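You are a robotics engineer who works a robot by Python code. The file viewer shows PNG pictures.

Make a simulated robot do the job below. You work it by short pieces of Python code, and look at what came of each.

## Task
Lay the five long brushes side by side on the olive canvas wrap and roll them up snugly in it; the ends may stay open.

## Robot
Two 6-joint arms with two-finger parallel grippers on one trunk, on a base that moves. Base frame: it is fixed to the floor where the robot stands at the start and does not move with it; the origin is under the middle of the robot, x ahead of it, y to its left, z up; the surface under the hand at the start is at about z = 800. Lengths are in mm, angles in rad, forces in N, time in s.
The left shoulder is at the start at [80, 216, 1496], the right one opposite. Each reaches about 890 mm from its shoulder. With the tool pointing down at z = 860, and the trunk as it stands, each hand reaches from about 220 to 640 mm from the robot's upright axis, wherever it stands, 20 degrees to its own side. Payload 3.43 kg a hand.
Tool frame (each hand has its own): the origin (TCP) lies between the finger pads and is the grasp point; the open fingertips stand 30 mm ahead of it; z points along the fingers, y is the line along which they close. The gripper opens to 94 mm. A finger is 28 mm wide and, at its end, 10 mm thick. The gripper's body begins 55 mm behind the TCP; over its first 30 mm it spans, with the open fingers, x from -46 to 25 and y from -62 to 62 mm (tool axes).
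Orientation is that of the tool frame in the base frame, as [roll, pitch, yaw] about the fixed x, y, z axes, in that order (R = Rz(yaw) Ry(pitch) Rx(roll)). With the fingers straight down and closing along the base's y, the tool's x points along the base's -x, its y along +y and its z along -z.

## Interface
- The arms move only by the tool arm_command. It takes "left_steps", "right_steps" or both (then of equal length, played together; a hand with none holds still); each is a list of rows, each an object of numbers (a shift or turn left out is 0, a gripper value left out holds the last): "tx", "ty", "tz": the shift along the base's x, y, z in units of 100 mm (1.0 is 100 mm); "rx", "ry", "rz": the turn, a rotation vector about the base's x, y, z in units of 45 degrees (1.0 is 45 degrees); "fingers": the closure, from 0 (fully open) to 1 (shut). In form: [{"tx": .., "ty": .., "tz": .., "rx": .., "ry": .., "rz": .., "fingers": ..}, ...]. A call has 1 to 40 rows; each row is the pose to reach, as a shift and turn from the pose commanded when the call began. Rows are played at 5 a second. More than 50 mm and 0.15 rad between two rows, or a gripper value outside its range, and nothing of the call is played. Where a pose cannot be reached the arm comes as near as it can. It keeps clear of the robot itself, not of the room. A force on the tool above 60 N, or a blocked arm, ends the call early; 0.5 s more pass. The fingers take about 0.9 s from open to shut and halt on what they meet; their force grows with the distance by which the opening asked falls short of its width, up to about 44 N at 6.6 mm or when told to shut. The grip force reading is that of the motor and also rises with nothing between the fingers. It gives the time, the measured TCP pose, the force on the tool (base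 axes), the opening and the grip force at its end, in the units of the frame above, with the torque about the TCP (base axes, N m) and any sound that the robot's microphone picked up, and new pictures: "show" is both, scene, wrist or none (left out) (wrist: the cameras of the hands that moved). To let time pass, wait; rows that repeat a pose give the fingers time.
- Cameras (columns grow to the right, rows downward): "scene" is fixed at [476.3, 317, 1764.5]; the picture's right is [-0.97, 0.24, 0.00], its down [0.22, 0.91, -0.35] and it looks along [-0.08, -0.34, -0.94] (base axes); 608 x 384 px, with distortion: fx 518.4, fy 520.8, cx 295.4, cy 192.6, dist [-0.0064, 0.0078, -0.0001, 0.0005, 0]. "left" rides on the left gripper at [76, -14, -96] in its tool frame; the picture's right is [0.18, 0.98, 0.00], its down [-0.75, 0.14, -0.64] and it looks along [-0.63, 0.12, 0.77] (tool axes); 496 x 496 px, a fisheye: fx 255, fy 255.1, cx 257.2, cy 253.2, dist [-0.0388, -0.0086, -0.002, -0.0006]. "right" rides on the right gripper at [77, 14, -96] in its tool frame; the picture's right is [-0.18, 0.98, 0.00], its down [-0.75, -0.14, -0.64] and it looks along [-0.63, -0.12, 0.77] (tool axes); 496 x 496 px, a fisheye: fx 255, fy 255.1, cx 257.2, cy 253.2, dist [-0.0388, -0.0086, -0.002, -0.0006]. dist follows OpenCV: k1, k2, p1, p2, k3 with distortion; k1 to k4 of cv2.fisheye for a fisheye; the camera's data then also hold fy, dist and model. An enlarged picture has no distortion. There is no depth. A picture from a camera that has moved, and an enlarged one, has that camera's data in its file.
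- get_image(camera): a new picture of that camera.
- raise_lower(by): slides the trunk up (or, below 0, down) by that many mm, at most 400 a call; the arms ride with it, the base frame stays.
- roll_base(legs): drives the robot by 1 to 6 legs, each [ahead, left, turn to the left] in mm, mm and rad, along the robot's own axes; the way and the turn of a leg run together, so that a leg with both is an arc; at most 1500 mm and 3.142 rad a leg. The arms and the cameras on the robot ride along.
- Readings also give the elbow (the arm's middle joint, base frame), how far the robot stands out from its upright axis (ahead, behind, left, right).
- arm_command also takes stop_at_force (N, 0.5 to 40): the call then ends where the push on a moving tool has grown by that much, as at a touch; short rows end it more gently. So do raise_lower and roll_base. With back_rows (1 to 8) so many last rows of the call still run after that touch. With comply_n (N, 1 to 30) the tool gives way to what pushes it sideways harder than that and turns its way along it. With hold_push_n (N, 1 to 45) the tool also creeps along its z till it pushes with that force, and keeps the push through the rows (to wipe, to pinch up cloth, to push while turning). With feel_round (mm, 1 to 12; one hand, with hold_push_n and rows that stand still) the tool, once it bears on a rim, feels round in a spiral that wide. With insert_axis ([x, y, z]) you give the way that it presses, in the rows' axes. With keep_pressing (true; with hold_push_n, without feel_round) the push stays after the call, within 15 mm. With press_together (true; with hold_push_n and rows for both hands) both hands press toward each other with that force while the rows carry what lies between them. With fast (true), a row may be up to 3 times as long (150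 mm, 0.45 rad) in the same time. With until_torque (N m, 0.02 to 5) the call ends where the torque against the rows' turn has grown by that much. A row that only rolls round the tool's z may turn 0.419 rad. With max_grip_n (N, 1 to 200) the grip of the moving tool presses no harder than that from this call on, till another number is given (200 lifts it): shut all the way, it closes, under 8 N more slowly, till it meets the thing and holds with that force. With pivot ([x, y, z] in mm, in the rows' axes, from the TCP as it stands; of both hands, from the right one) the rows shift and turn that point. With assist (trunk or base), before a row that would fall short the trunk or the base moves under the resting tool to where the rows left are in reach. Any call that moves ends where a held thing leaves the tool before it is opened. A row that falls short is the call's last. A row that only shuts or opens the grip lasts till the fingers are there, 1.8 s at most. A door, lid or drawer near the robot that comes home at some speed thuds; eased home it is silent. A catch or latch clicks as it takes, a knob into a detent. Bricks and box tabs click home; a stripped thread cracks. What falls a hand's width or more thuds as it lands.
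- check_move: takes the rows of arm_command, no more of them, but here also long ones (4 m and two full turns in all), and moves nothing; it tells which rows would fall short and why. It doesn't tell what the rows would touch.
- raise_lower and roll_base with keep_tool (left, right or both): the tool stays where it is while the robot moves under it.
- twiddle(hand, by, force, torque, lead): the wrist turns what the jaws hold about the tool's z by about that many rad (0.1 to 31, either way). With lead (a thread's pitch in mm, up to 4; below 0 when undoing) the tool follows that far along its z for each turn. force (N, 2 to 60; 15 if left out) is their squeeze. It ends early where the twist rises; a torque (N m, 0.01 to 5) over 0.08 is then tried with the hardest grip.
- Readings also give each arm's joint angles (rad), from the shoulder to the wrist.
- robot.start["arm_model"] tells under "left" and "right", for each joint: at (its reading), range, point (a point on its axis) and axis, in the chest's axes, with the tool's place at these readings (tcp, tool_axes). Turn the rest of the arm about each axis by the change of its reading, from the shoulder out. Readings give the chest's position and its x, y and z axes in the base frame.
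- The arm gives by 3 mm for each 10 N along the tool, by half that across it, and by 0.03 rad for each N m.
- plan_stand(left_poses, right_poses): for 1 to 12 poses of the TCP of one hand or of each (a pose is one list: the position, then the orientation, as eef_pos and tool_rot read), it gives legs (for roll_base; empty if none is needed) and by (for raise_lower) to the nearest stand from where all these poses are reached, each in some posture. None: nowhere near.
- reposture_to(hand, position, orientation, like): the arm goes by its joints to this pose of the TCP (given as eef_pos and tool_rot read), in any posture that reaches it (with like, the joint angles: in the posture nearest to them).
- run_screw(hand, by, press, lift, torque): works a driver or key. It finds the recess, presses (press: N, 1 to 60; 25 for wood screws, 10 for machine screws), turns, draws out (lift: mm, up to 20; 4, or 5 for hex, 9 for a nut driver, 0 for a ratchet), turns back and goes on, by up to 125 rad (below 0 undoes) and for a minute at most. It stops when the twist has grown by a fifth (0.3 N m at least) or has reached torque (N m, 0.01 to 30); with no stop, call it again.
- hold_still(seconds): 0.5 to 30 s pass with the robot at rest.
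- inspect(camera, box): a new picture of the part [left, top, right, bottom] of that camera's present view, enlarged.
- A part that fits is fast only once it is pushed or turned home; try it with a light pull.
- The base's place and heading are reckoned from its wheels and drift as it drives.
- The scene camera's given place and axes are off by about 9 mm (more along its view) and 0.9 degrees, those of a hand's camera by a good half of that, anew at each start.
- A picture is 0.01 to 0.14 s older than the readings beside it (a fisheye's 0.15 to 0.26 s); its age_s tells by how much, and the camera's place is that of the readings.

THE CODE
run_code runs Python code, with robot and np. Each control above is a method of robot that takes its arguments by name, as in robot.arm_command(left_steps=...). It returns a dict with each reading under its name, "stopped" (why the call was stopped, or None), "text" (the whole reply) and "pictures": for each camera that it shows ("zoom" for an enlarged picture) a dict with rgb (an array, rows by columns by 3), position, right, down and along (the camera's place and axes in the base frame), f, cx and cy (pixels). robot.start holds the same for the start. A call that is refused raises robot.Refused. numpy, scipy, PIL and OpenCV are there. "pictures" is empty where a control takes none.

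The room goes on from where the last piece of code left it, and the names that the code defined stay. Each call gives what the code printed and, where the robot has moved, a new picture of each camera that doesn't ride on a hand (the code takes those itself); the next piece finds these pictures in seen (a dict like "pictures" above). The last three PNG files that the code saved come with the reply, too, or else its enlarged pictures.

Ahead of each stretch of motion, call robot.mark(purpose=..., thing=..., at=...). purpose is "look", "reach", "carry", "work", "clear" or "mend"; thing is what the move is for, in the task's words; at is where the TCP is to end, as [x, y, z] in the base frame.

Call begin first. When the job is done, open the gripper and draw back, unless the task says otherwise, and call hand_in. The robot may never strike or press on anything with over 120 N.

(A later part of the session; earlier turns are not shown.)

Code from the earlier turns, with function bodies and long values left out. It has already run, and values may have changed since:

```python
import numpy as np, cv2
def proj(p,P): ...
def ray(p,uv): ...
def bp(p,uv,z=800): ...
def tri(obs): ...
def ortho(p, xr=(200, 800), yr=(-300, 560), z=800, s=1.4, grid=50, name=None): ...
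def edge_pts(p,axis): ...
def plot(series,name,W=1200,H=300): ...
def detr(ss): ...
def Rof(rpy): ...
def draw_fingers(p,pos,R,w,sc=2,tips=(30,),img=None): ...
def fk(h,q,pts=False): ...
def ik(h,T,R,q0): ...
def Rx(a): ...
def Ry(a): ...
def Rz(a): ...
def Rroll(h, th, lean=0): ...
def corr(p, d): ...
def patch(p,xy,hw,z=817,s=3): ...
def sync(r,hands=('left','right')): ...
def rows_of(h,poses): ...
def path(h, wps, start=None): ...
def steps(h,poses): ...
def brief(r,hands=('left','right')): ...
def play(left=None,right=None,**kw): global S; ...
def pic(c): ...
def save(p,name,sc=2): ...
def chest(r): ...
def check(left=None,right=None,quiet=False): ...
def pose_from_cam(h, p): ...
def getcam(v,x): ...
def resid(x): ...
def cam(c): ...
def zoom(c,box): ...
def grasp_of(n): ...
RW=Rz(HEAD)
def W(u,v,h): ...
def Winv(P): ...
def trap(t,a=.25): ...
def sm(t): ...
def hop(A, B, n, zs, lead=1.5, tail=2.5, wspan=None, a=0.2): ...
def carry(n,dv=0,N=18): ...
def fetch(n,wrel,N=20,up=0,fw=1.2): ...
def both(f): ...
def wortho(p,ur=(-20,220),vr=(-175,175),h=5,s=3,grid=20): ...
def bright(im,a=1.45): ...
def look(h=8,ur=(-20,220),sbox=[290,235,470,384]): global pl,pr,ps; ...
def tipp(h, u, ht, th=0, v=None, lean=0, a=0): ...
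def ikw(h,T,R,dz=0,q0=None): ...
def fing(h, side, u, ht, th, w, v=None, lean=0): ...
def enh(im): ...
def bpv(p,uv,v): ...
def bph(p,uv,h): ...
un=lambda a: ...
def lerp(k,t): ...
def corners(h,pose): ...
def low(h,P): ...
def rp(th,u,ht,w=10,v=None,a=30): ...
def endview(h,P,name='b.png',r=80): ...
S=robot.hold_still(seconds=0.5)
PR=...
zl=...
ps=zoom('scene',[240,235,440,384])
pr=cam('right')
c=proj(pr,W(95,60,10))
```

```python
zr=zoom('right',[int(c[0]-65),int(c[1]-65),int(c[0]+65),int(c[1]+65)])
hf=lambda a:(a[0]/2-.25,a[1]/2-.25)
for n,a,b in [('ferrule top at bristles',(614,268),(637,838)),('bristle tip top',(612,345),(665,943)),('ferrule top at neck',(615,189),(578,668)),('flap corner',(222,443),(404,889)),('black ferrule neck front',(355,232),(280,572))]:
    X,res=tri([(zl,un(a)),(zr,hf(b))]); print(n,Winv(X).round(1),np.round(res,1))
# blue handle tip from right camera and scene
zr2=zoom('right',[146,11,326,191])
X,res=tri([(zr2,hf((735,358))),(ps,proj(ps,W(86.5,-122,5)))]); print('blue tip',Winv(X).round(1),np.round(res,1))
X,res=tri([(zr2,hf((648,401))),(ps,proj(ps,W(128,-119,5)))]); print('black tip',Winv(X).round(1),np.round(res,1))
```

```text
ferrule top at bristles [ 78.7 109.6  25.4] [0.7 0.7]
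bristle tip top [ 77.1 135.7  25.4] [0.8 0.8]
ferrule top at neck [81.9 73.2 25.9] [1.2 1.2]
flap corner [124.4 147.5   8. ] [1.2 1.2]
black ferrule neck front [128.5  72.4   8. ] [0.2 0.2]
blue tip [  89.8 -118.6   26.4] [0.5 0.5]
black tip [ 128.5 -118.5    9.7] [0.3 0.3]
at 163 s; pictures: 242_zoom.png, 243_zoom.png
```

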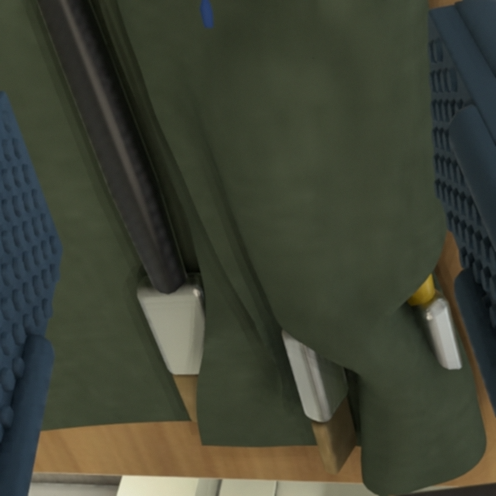

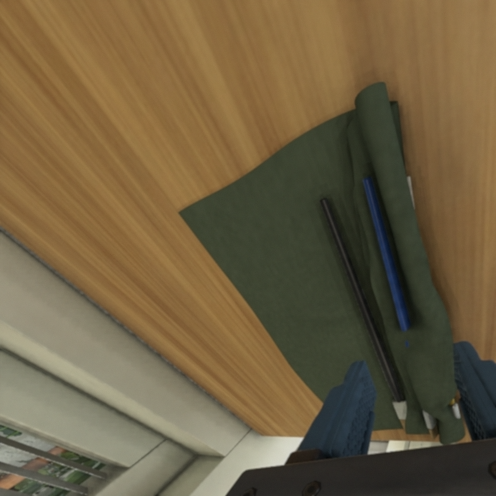

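```python
def gp(h,u,v,ht,w,th=0,yaw=0,lean=0,a=0):
    R=RW@Rz(yaw)@Rroll(h,th,lean)
    return W(u,v,ht)-R[:,2]*(30-a),R,w
PR=path('right',[(*gp('right',87.5,-68,48,18,yaw=2.7),4),(*gp('right',88,-68,26,17,yaw=2.7),3)])
if check(right=PR):
    robot.mark(purpose='mend',thing='blue brush',at=gp('right',88,-68,17,0)[0].round().tolist())
    play(right=PR+PR[-1:])
    save(bright(zoom('right',[170,90,350,270])['rgb'],1.7),'a.png',2)
    zl=endview('left',(85,-60,25),r=40)
```

```text
check 7 [(18.4, 0.079)] every row is in reach
t 165.4 stopped: None chest z 1467.8
  right [341.8, 186.1, 857.1] err [-3.1  1.3  0.1] [ 0.    -0.003  0.002] w 30.5 gf 0.0 F [0.3, -0.2, 1.2] q [-0.44, -0.04, 0.0, 1.6, -0.0, -1.56, -1.18]
  | right joints allow a turn about the tool's z of: [4.189, -1.745]
at 166 s; pictures: scene, a.png, b.png
```

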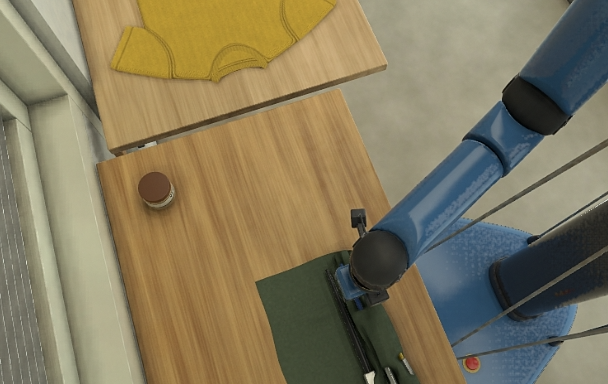

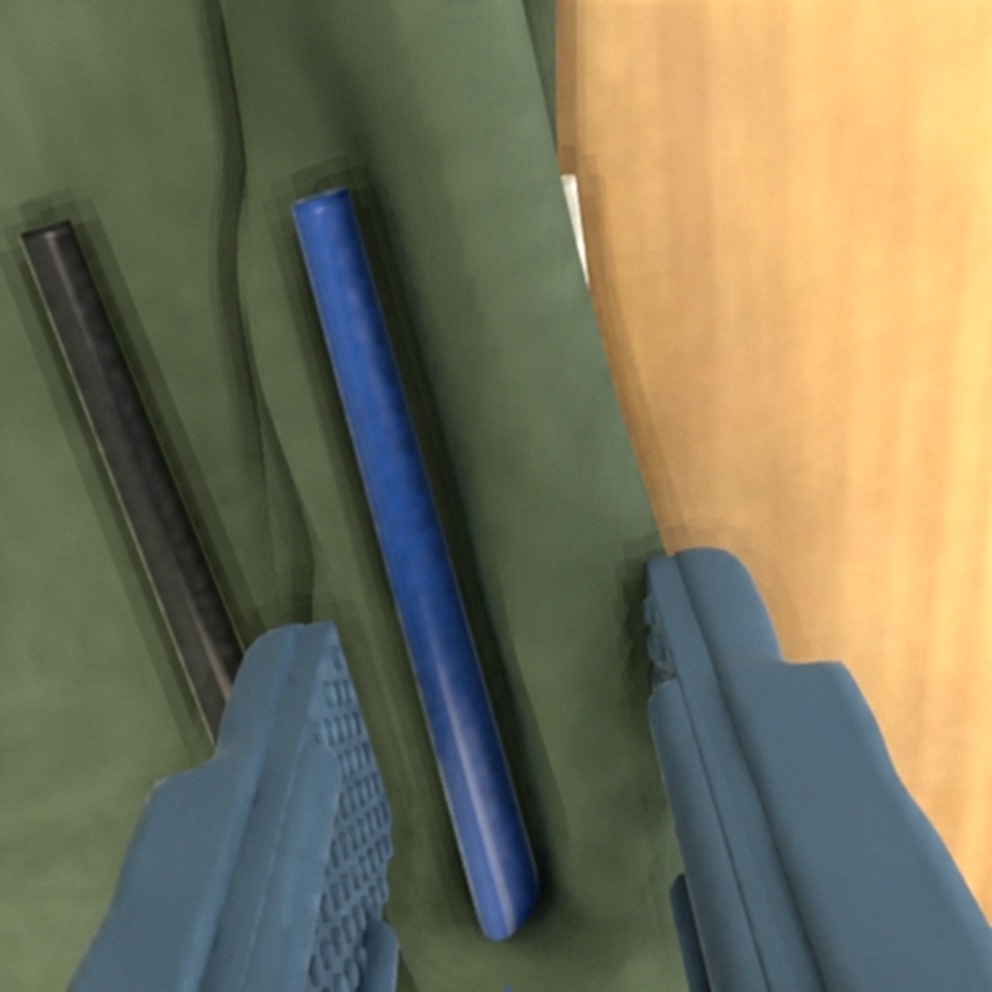

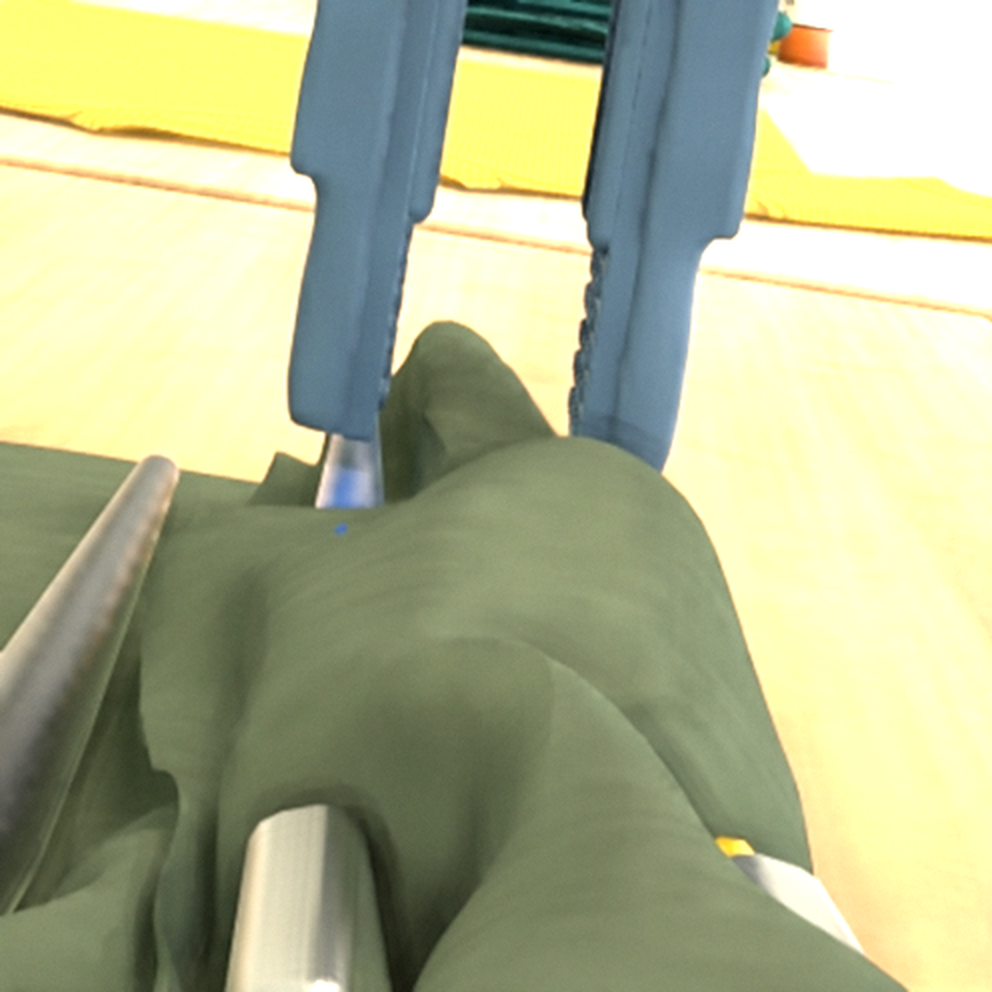

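```python
PR=[gp('right',91,-68,33,22,yaw=2.7),gp('right',92.5,-68,34,15,yaw=2.7),gp('right',92.5,-68,34,15,yaw=2.7),gp('right',92.5,-68,28,15,yaw=2.7),gp('right',92.5,-68,21,15,yaw=2.7),gp('right',92.5,-68,17,15,yaw=2.7),gp('right',92.5,-68,17,15,yaw=2.7)]
if check(right=PR):
    play(right=PR,max_grip_n=200)
    save(bright(zoom('right',[170,90,350,270])['rgb'],1.7),'a.png',2)
    zl=endview('left',(85,-60,25),r=40)
```

```text
check 7 [(7.6, 0.0)] every row is in reach
t 168.1 stopped: None chest z 1468.4
  right [349.6, 185.4, 854.0] err [0.3 0.3 6. ] [ 0.003 -0.004  0.003] w 15.4 gf 0.1 F [1.0, -0.8, 10.0] q [-0.43, -0.02, 0.0, 1.57, 0.0, -1.54, -1.19]
  | right joints allow a turn about the tool's z of: [4.189, -1.745]
at 169 s; pictures: scene, a.png, b.png
```

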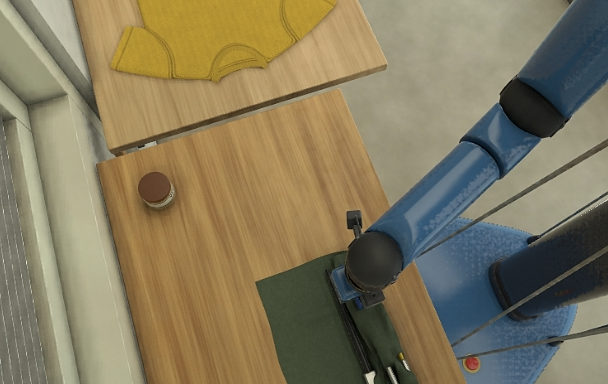

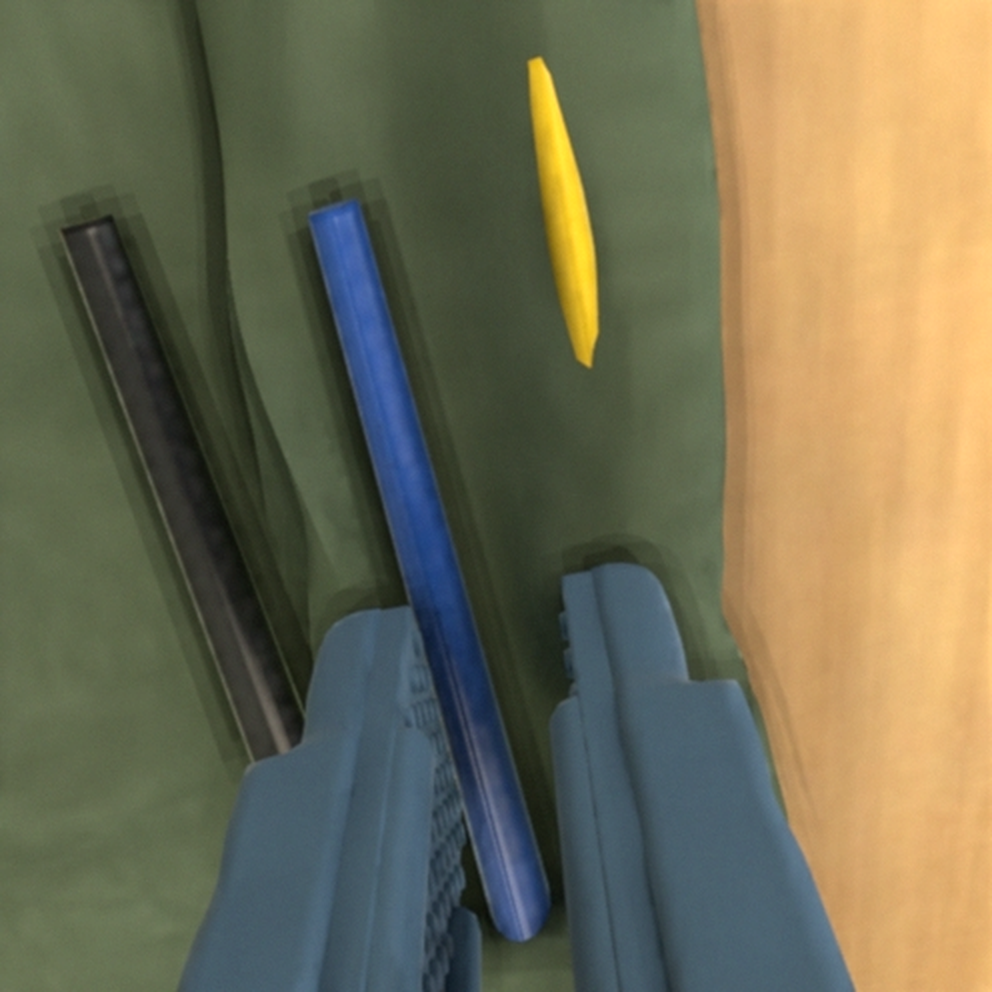

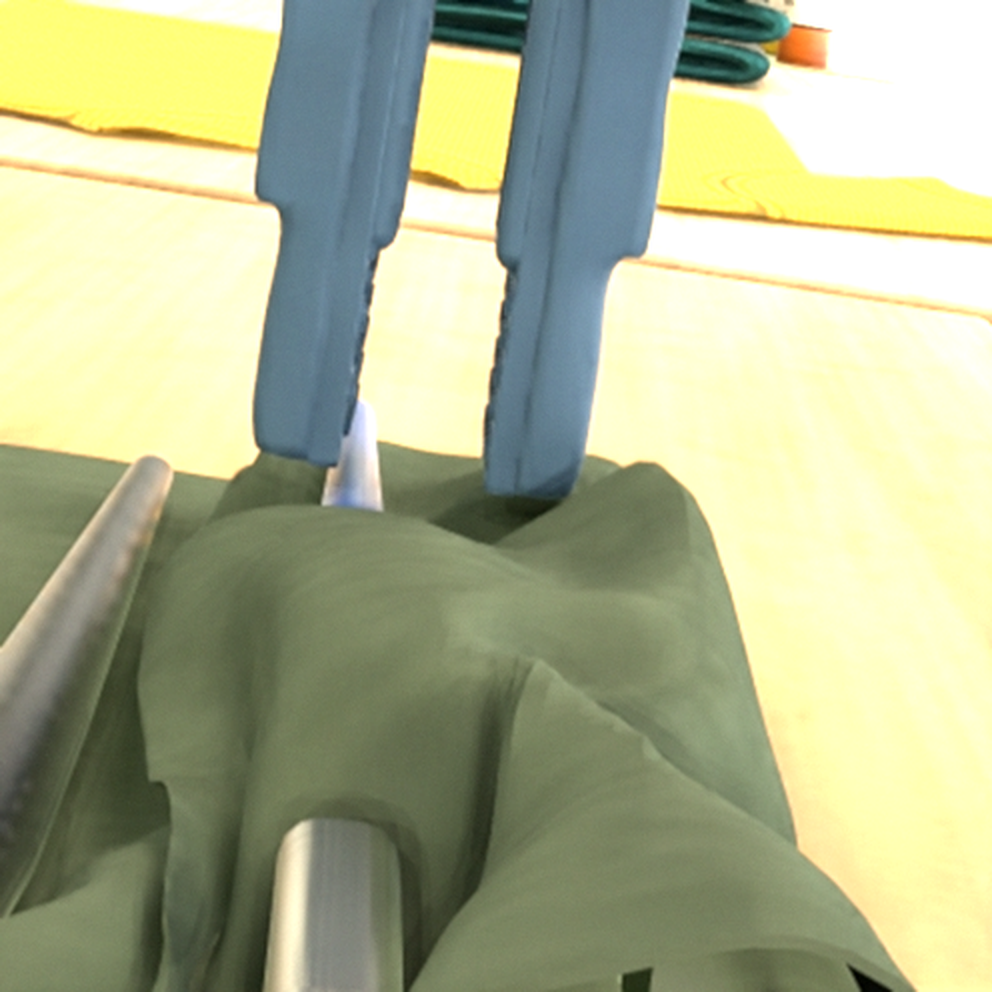

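```python
PR=path('right',[(*gp('right',92.5,-69,42,18,yaw=2),2),(*gp('right',92,-105,56,34),3),(*gp('right',92,-139,46,40,lean=4),3)])
if check(right=PR):
    robot.mark(purpose='mend',thing='flap of the olive canvas wrap',at=gp('right',92,-139,6,0)[0].round().tolist())
    play(right=PR+PR[-1:])
    pr=cam('right'); c=proj(pr,W(90,-125,12))
    zr=zoom('right',[int(c[0]-75),int(c[1]-75),int(c[0]+75),int(c[1]+75)]); save(bright(zr['rgb'],1.7)[::-1,::-1],'a.png',2)
    zl=endview('left',(85,100,20),r=75)
    save(wortho(pr,(20,160),(-175,-20),h=12,s=5,grid=10),'c.png',1)
```

```text
check 8 [(15.5, 0.034)] every row is in reach
t 174.9 stopped: None chest z 1468.2
  right [354.0, 112.9, 878.0] err [-0.3  0.7  1.1] [ 0.004 -0.005 -0.001] w 39.7 gf 0.1 F [-0.4, -0.5, 0.9] q [-0.18, -0.11, 0.0, 1.73, 0.07, -1.6, -1.39]
  | right joints allow a turn about the tool's z of: [4.363, -1.571]
at 176 s; pictures: scene, a.png, b.png, c.png
```

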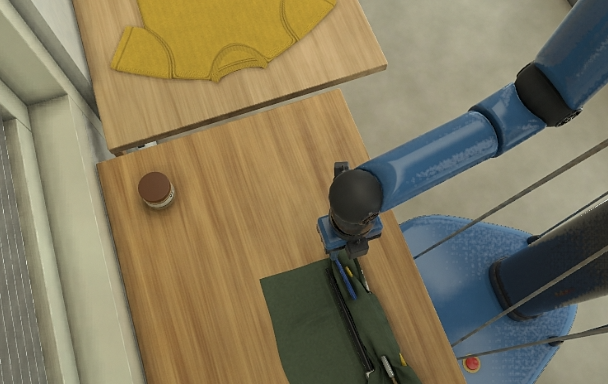

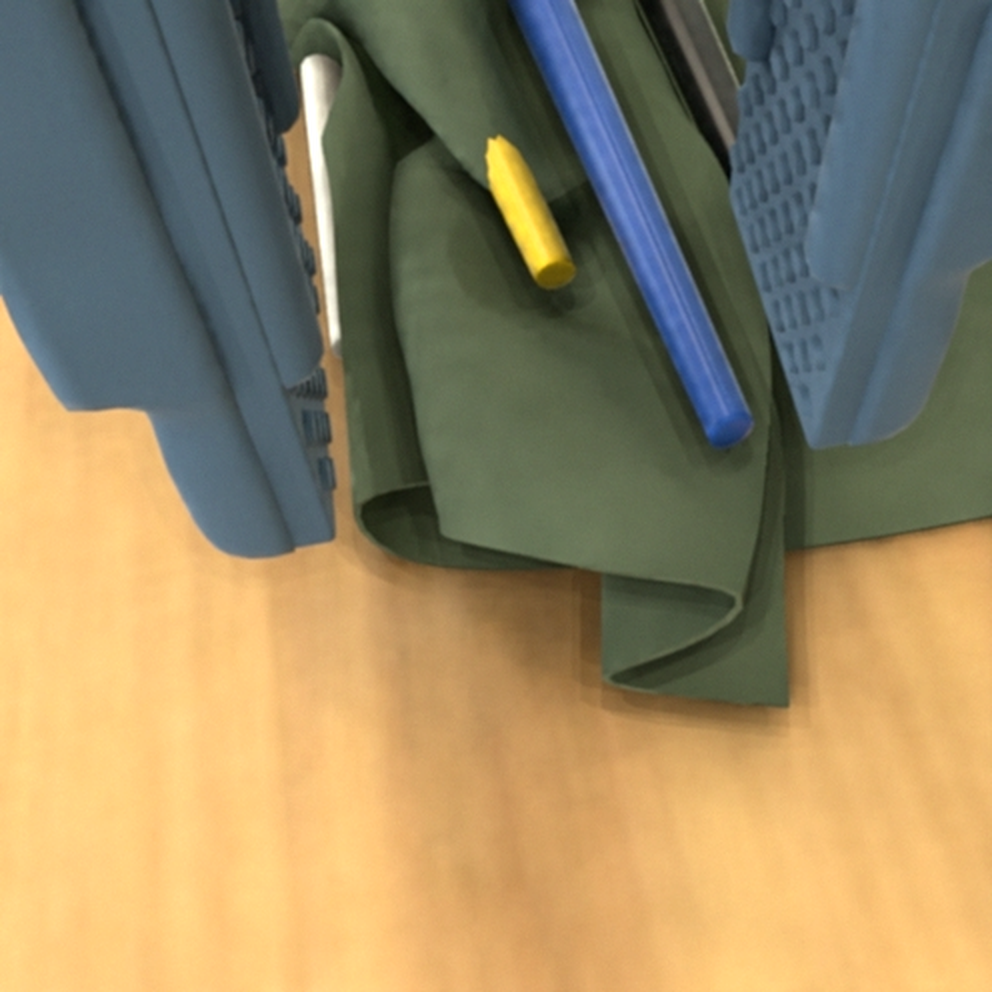

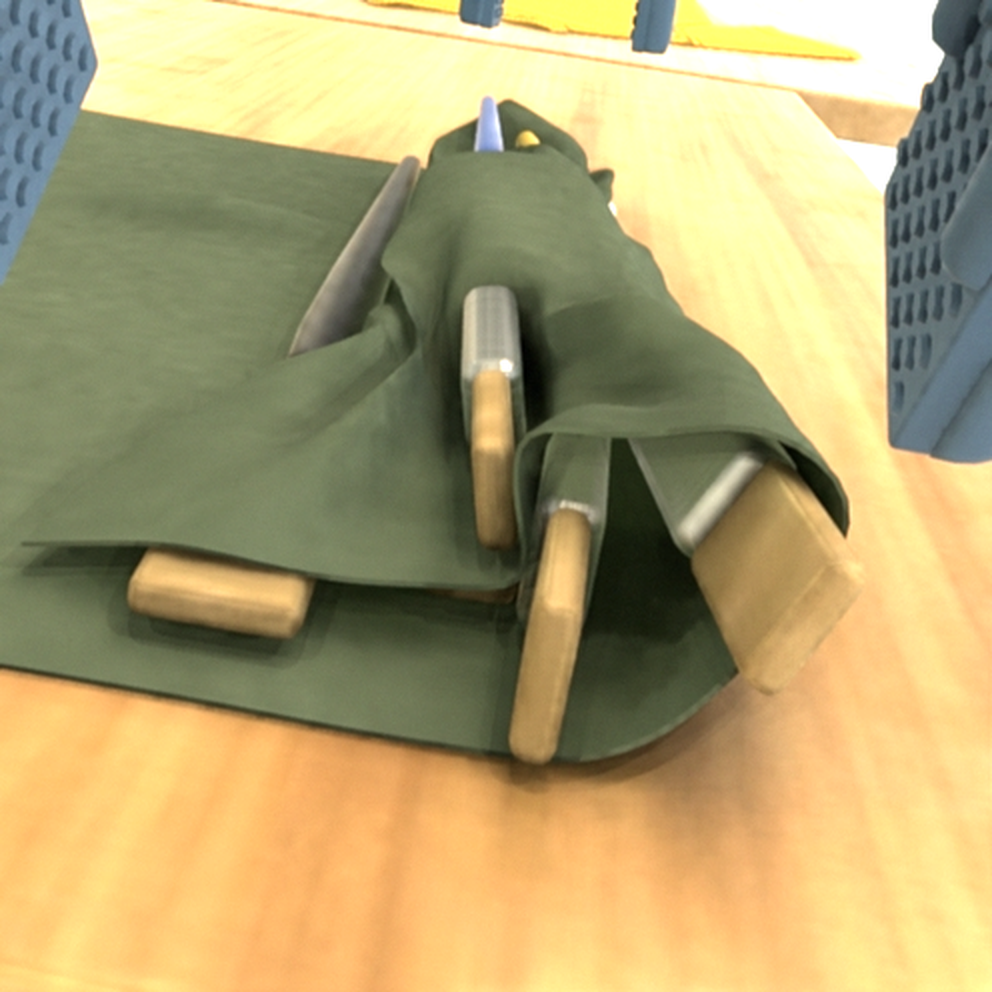

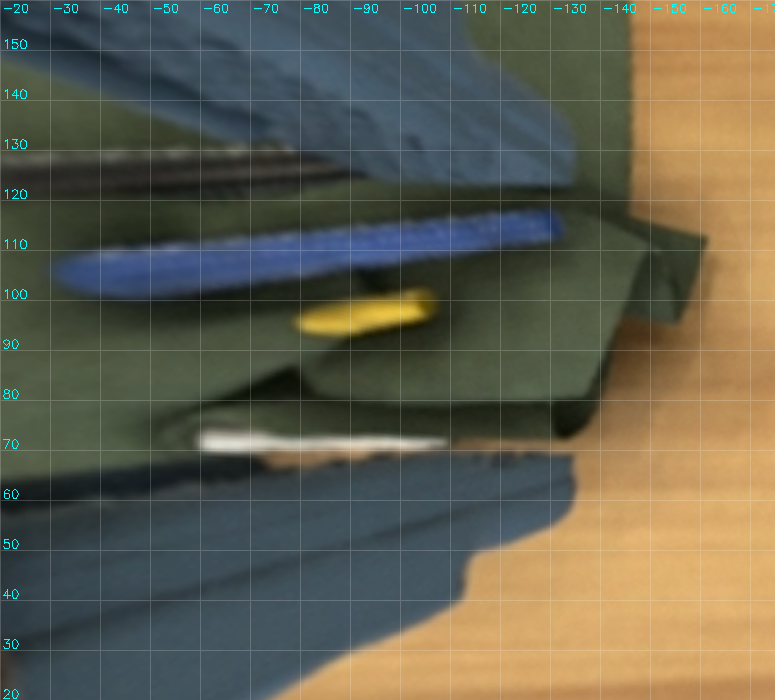

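```python
print(Winv(zl['position']),zl['f'])
for n,a,hs in [('white low',(533,762),(1,3,5)),('white top end',(560,600),(18,20,22)),('white ferrule top',(570,507),(18,20,22)),('yellow low',(770,692),(4,7,10)),('yellow top end',(858,570),(16,19,22)),('yellow ferrule top',(765,452),(18,21,24)),
               ('blue top end',(495,440),(20,23,25)),('blue ferrule top',(490,365),(20,23,25)),('cloth top edge',(660,432),(20,23,26)),('cloth bottom edge',(400,732),(1,)),('black end',(215,600),(5,)),('flap corner',(24,545),(6,8)),('cloth back',(845,520),(12,16))]:
    print(n,[bph(zl,un(a),h).round(1).tolist() for h in hs])
d=lambda a,b:np.degrees(np.arccos(ray(zl,un(a))@ray(zl,un(b))))
print('black bristle',d((128,595),(308,610)),'white',d((562,596),(533,762)),'yellow',d((762,690),(858,566)))
for n,a,hs in [('blue tip',(730,430),(18,22,26)),('yellow tip',(553,272),(18,22,26)),('white tip',(337,350),(4,8)),('corner',(788,705),(4,10)),('acc top',(740,600),(15,22)),('acc back',(440,535),(15,22)),('fold',(358,510),(8,14)),('tail edge',(900,537),(1,))]:
    print(n,[bph(zr,un(a),h).round(1).tolist() for h in hs])
```

```text
[ 74.48059479 286.08108721  95.48452803] 706.2
white low [[71.7, 142.7, 1.0], [71.8, 145.7, 3.0], [71.8, 148.7, 5.0]]
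white top end [[71.5, 139.3, 18.0], [71.6, 143.1, 20.0], [71.7, 146.9, 22.0]]
white ferrule top [[71.6, 115.9, 18.0], [71.7, 120.3, 20.0], [71.8, 124.7, 22.0]]
yellow low [[45.3, 124.0, 4.0], [46.2, 129.4, 7.0], [47.2, 134.7, 10.0]]
yellow top end [[35.5, 113.2, 16.0], [37.0, 119.7, 19.0], [38.5, 126.2, 22.0]]
yellow ferrule top [[44.9, 85.4, 18.0], [46.1, 93.2, 21.0], [47.2, 100.9, 24.0]]
blue top end [[82.6, 104.5, 20.0], [82.3, 111.7, 23.0], [82.1, 116.5, 25.0]]
blue ferrule top [[86.4, 76.3, 20.0], [85.9, 84.7, 23.0], [85.6, 90.2, 25.0]]
cloth top edge [[60.4, 90.5, 20.0], [61.0, 98.3, 23.0], [61.5, 106.1, 26.0]]
cloth bottom edge [[86.4, 142.6, 1.0]]
black end [[111.5, 131.4, 5.0]]
flap corner [[136.4, 130.0, 6.0], [135.1, 133.5, 8.0]]
cloth back [[33.2, 89.5, 12.0], [35.2, 98.9, 16.0]]
black bristle 6.6941309716768655 white 5.706639318941899 yellow 5.629864656649409
blue tip [[113.3, -133.2, 18.0], [112.5, -135.4, 22.0], [111.6, -137.6, 26.0]]
yellow tip [[98.0, -108.3, 18.0], [97.6, -111.2, 22.0], [97.1, -114.0, 26.0]]
white tip [[70.4, -104.7, 4.0], [70.7, -107.4, 8.0]]
corner [[113.8, -158.3, 4.0], [112.6, -160.3, 10.0]]
acc top [[109.8, -150.8, 15.0], [108.5, -153.7, 22.0]]
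acc back [[80.3, -137.6, 15.0], [80.5, -141.1, 22.0]]
fold [[71.4, -129.2, 8.0], [71.9, -132.4, 14.0]]
tail edge [[132.7, -141.5, 1.0]]
at 176 s; pictures: none, as the robot has not moved
```

```python
PR=path('right',[(*gp('right',99,-155,28,52,lean=3),3),(*gp('right',99,-155,4.5,52,lean=2),3)])
PR+=[gp('right',99,-155,4.5,w,lean=2) for w in (30,0,0)]
PL=path('left',[(*gp('left',62,150,62,40,lean=24),4),(*gp('left',46,141,42,22,lean=8),4)]); PL+=PL[-1:]
if check(left=PL,right=PR):
    robot.mark(purpose='mend',thing='yellow brush',at=gp('left',46,141,18,0,lean=8)[0].round().tolist())
    play(left=PL,right=PR,max_grip_n=200)
    pl=cam('left'); c=proj(pl,W(60,130,18))
    zl2=zoom('left',[int(c[0]-70),int(c[1]-70),int(c[0]+70),int(c[1]+70)]); save(bright(zl2['rgb'],1.7)[::-1,::-1],'b.png',2)
    pr=cam('right'); save(bright(pr['rgb'])[::-1,::-1],'a.png',1.6)
```

```text
check 9 [(10.2, 0.109), (10.9, 0.007)] every row is in reach
t 182.3 stopped: None chest z 1468.2
  left [284.6, 394.5, 871.4] err [-2.4  0.3 -1.3] [-0.004 -0.002  0.   ] w 22.3 gf 0.1 F [-0.5, -0.1, 0.7] q [-0.17, -0.24, 0.0, 1.82, 0.14, -1.56, -1.4]
  right [360.7, 98.3, 836.4] err [-1.7  0.5  0.9] [-0.003 -0.001  0.001] w 1.9 gf 44.4 F [0.5, 0.4, 1.7] q [-0.15, -0.08, 0.0, 1.57, 0.03, -1.48, -1.42]
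  | left joints allow a turn about the tool's z of: [1.571, -4.363]
  | right joints allow a turn about the tool's z of: [4.363, -1.571]
at 183 s; pictures: scene, b.png, a.png
```

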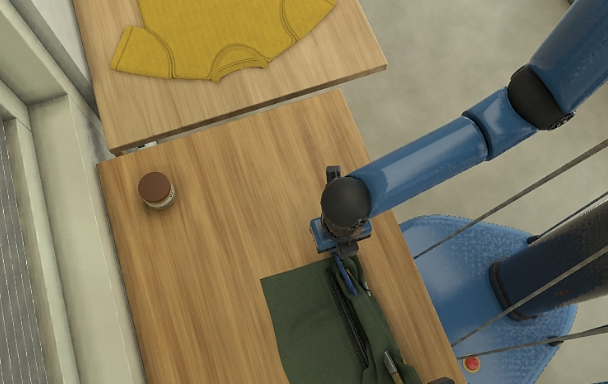

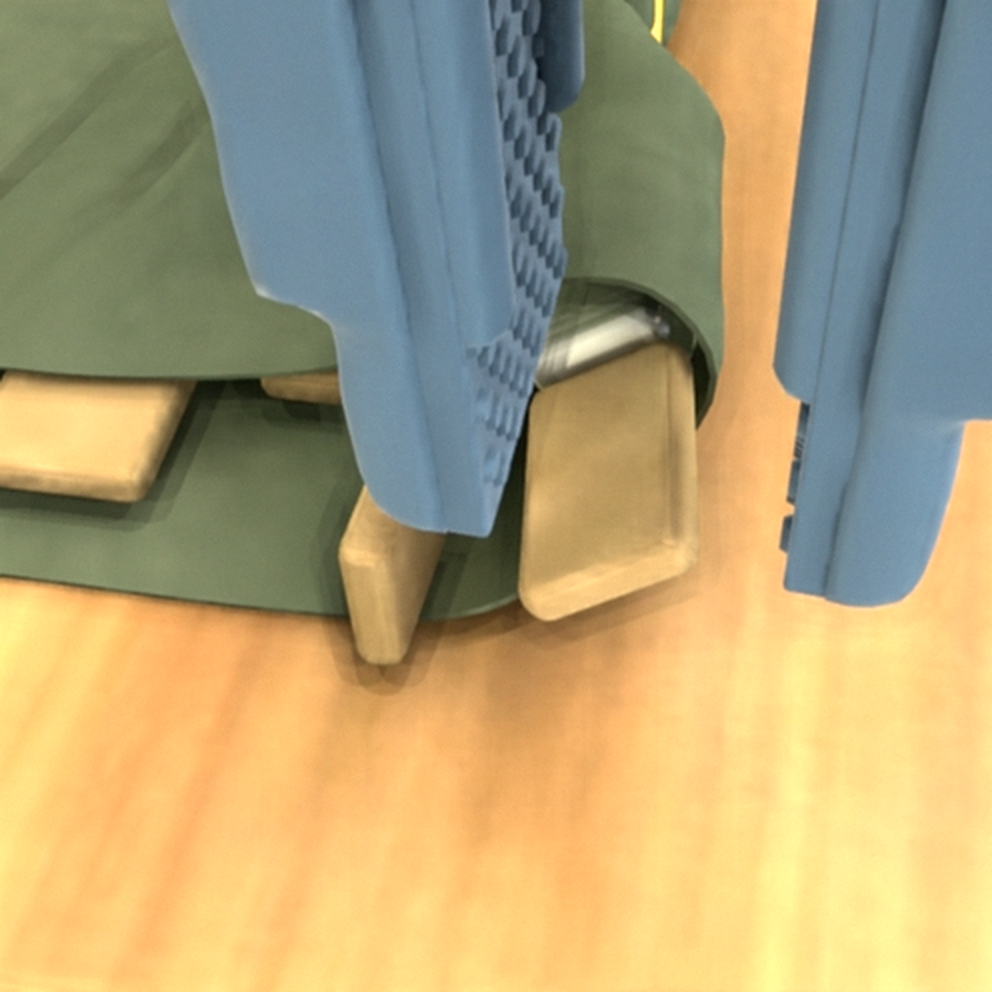

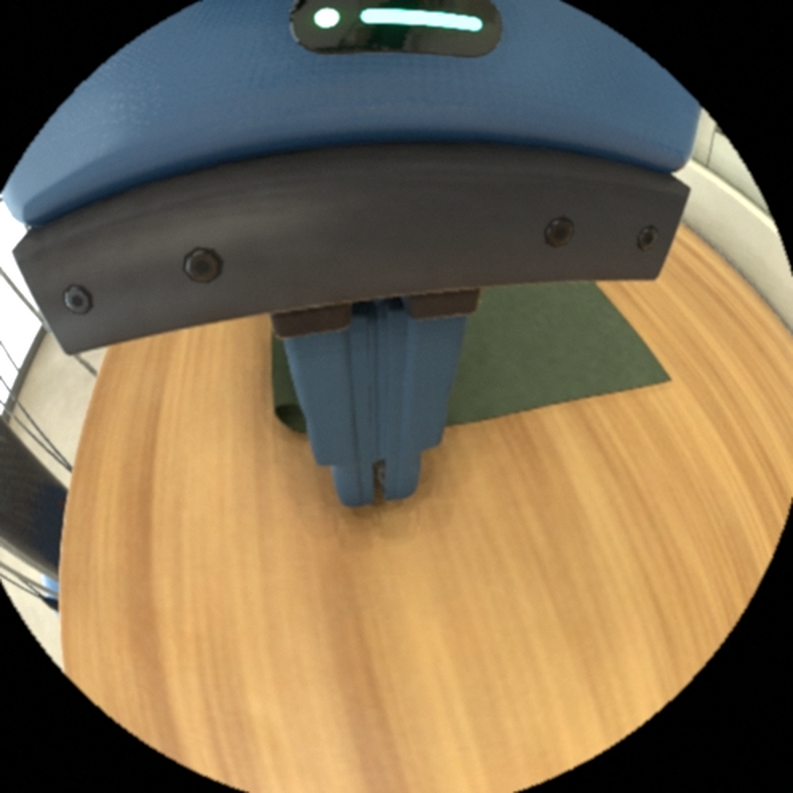

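```python
for n,a,b in [('yellow low',(770,692),(545,620)),('yellow top end',(858,570),(694,555)),('yellow ferrule top',(765,452),(665,325)),('white low',(533,762),(382,664)),('white top',(560,600),(358,552)),('black back corner',(295,622),(135,492))]:
    X,res=tri([(zl,un(a)),(zl2,un(b))]); print(n,Winv(X).round(1),np.round(res,1),[bph(zl2,un(b),h).round(1).tolist() for h in (8,20,30)])
print(Winv(zl2['position']))
```

```text
yellow low [ 50.9 149.7  19.1] [1.1 1.1] [[53.8, 142.0, 8.0], [51.8, 149.6, 20.0], [50.1, 155.9, 30.0]]
yellow top end [ 40.8 145.6  29.9] [2.1 2.1] [[40.5, 131.2, 8.0], [39.6, 139.7, 20.0], [38.9, 146.8, 30.0]]
yellow ferrule top [ 48.1 119.   30.1] [1.9 1.9] [[49.3, 99.5, 8.0], [47.7, 110.8, 20.0], [46.4, 120.2, 30.0]]
white low [ 70.7 146.5   2.8] [1.2 1.2] [[68.2, 150.1, 8.0], [64.9, 157.0, 20.0], [62.2, 162.7, 30.0]]
white top [ 71.1 146.6  21.5] [0.7 0.7] [[74.6, 138.1, 8.0], [70.8, 146.0, 20.0], [67.7, 152.6, 30.0]]
black back corner [101.  134.5   6.2] [0. 0.] [[100.2, 135.7, 8.0], [94.2, 143.9, 20.0], [89.2, 150.6, 30.0]]
[ 30.59411916 230.41714701 147.62705241]
at 183 s; pictures: none, as the robot has not moved
```

```python
YA=11.4; dy=np.array([-np.sin(np.radians(YA)),np.cos(np.radians(YA))])
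PL=path('left',[(*gp('left',48.5,142,32,22,yaw=YA*.8,lean=8),2),(*gp('left',48.5,142,20,22,yaw=YA,lean=8),2)])+[gp('left',48.5,142,20,0,yaw=YA,lean=8)]*2
if check(left=PL):
    r=play(left=PL,max_grip_n=200)
    if 3<r['left_grip_width']<12:
        PL=path('left',[(*gp('left',48.5+45*dy[0],142+45*dy[1],21,0,yaw=YA,lean=8),6)])
        r=play(left=PL+PL[-1:]); print(r['right_wrist_force'])
    pl=cam('left'); save(bright(pl['rgb'])[::-1,::-1],'a.png',2)
    ps=zoom('scene',[300,235,440,384]); save(bright(ps['rgb']),'c.png',2)
```

```text
check 6 [(7.4, 0.088)] every row is in reach
t 189.2 stopped: None chest z 1468.2
  left [286.4, 395.4, 850.6] err [-2.2  0.1 -0.1] [-0.007 -0.     0.004] w 15.3 gf 44.2 F [0.6, -1.4, 0.2] q [-0.17, -0.24, 0.0, 1.75, 0.14, -1.47, -1.21]
  | left joints allow a turn about the tool's z of: [1.745, -4.189]
at 190 s; pictures: scene, a.png, c.png
```

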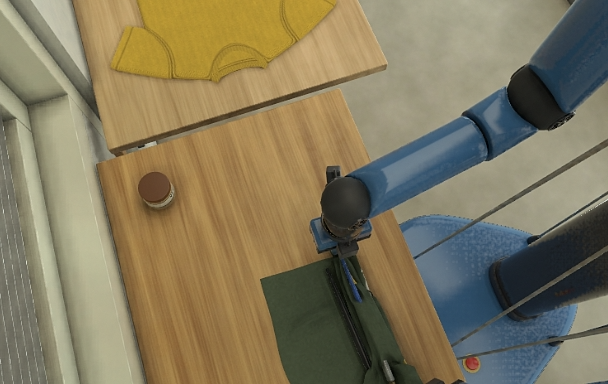

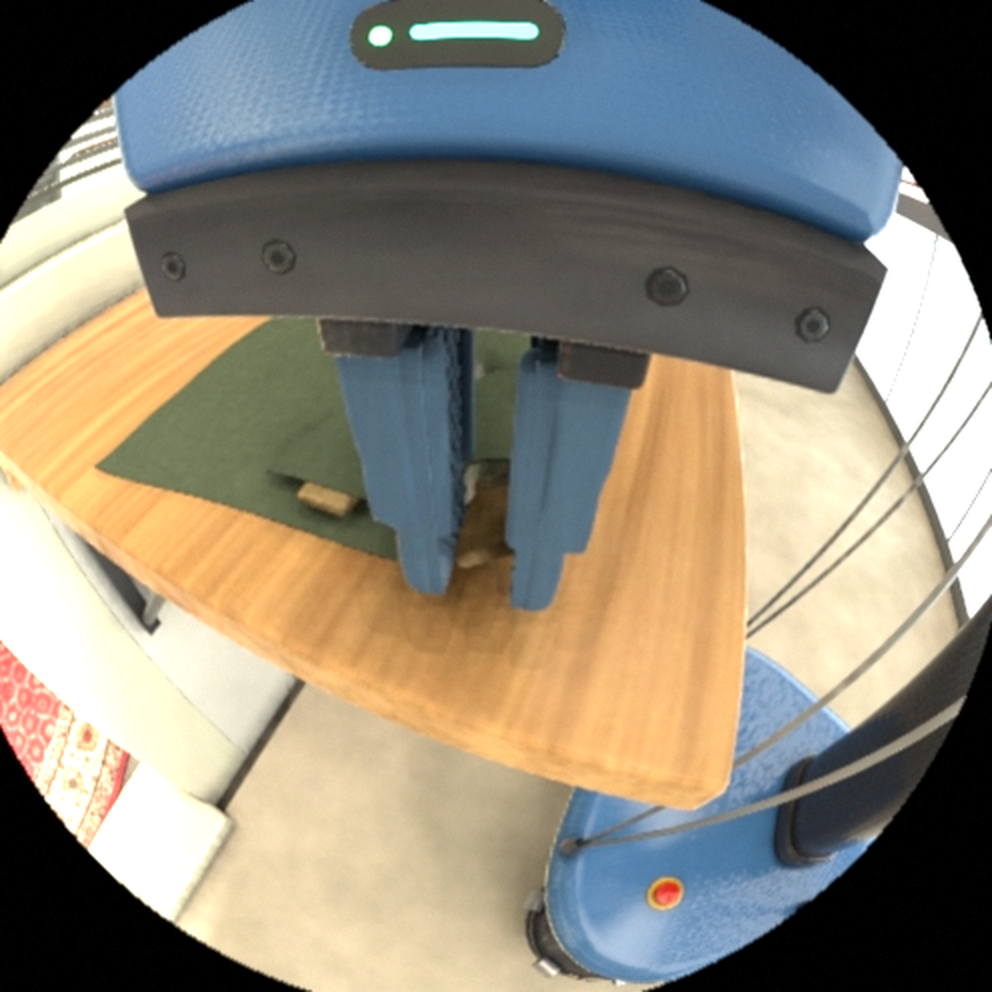

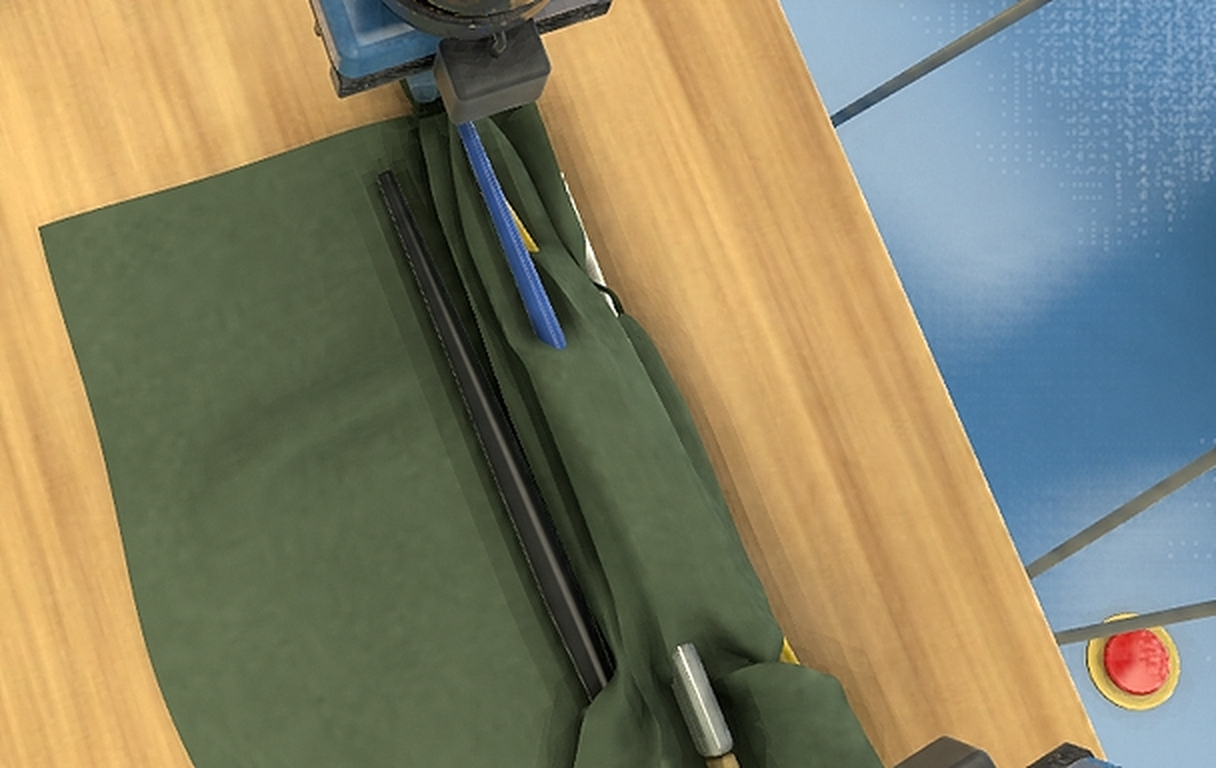

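```python
def pull(d0,d1,n,u0=48.5,v0=142,ht=21):
    return path('left',[(*gp('left',u0+d1*dy[0],v0+d1*dy[1],ht,0,yaw=YA,lean=8),n)])
PL=pull(0,45,6)
if check(left=PL):
    r=play(left=PL); print(r['right_wrist_force'],r['right_grip_width'])
    ps=zoom('scene',[300,235,440,384]); save(bright(ps['rgb']),'c.png',2)
    pl=cam('left'); save(bright(pl['rgb'])[::-1,::-1],'a.png',2)
```

```text
check 6 [(10.8, 0.0)] every row is in reach
t 192.3 stopped: None chest z 1468.2
  left [275.7, 436.7, 851.5] err [-0.7 -1.9 -0.2] [-0.003 -0.     0.008] w 3.9 gf 43.8 F [1.2, -2.5, -0.1] q [-0.01, -0.27, 0.0, 1.78, 0.14, -1.48, -1.36]
  | left joints allow a turn about the tool's z of: [1.571, -4.363]
[-0.5, 1.9, 2.8] 1.8
at 193 s; pictures: scene, c.png, a.png
```

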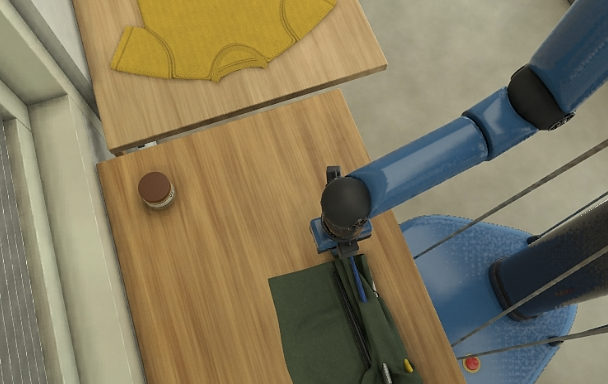

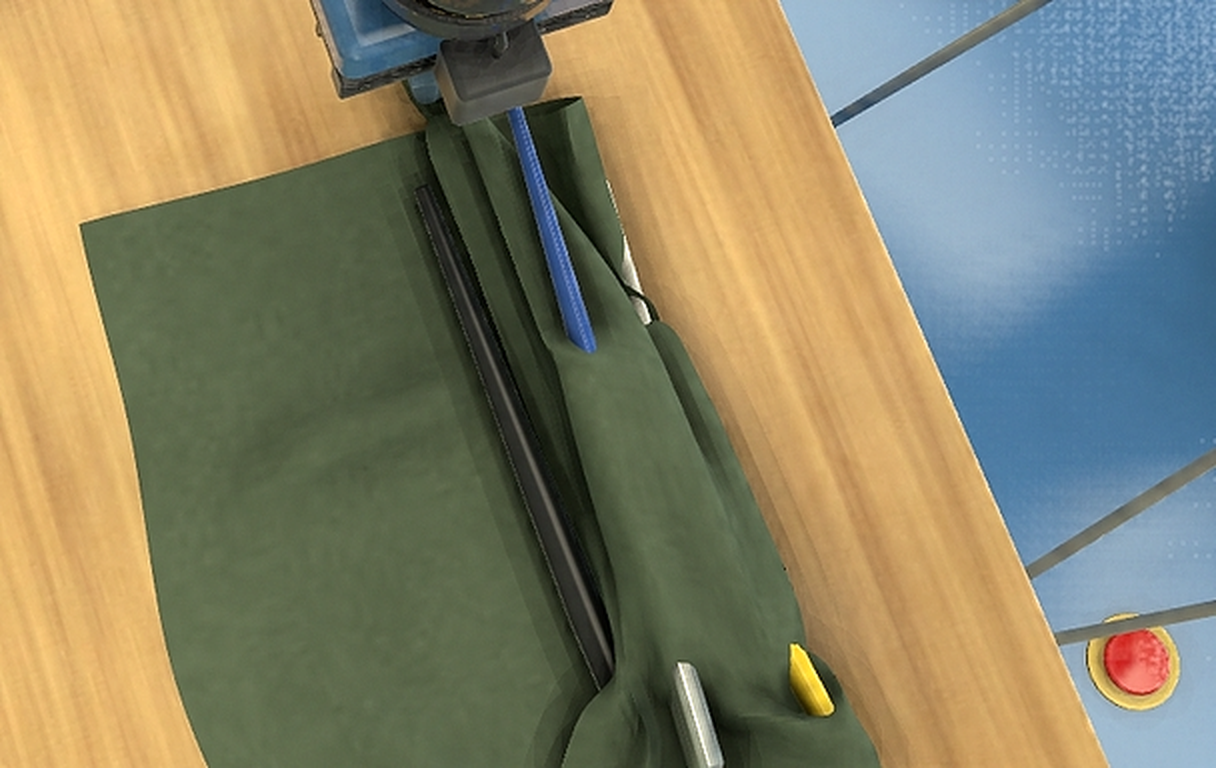

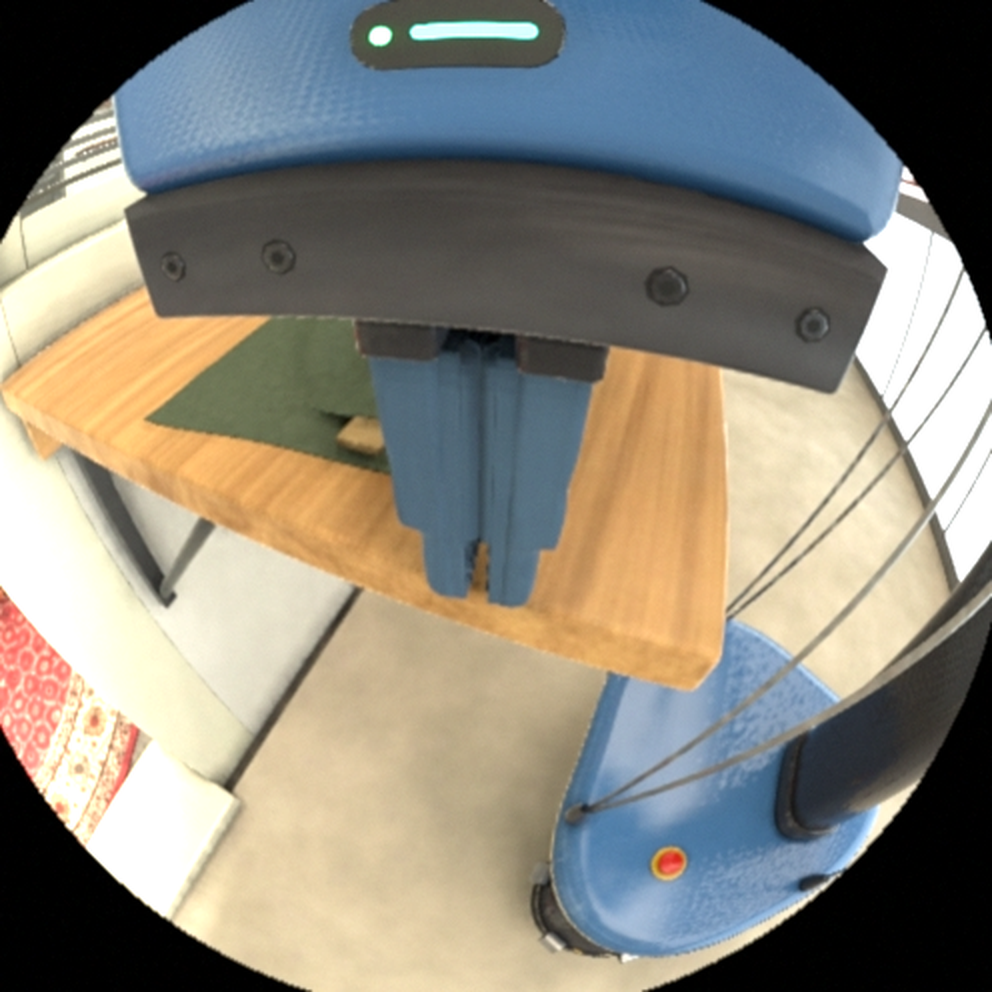

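```python
PL=pull(45,125,9)
if check(left=PL):
    r=play(left=PL); print(r['right_wrist_force'],r['right_grip_width'])
    ps=zoom('scene',[300,235,440,384]); save(bright(ps['rgb']),'c.png',2)
    pl=cam('left'); save(bright(pl['rgb'])[::-1,::-1],'a.png',2)
```

```text
check 9 [(13.3, 0.0)] every row is in reach
t 196.1 stopped: None chest z 1468.2
  left [253.6, 514.6, 851.6] err [-1.2 -1.  -0.1] [-0.012 -0.003  0.002] w 3.9 gf 43.7 F [1.1, -5.5, 0.2] q [0.32, -0.28, 0.0, 1.79, 0.15, -1.53, -1.69]
  | left joints allow a turn about the tool's z of: [1.222, -4.538]
[-1.0, 6.5, 2.8] 1.8
at 197 s; pictures: scene, c.png, a.png
```

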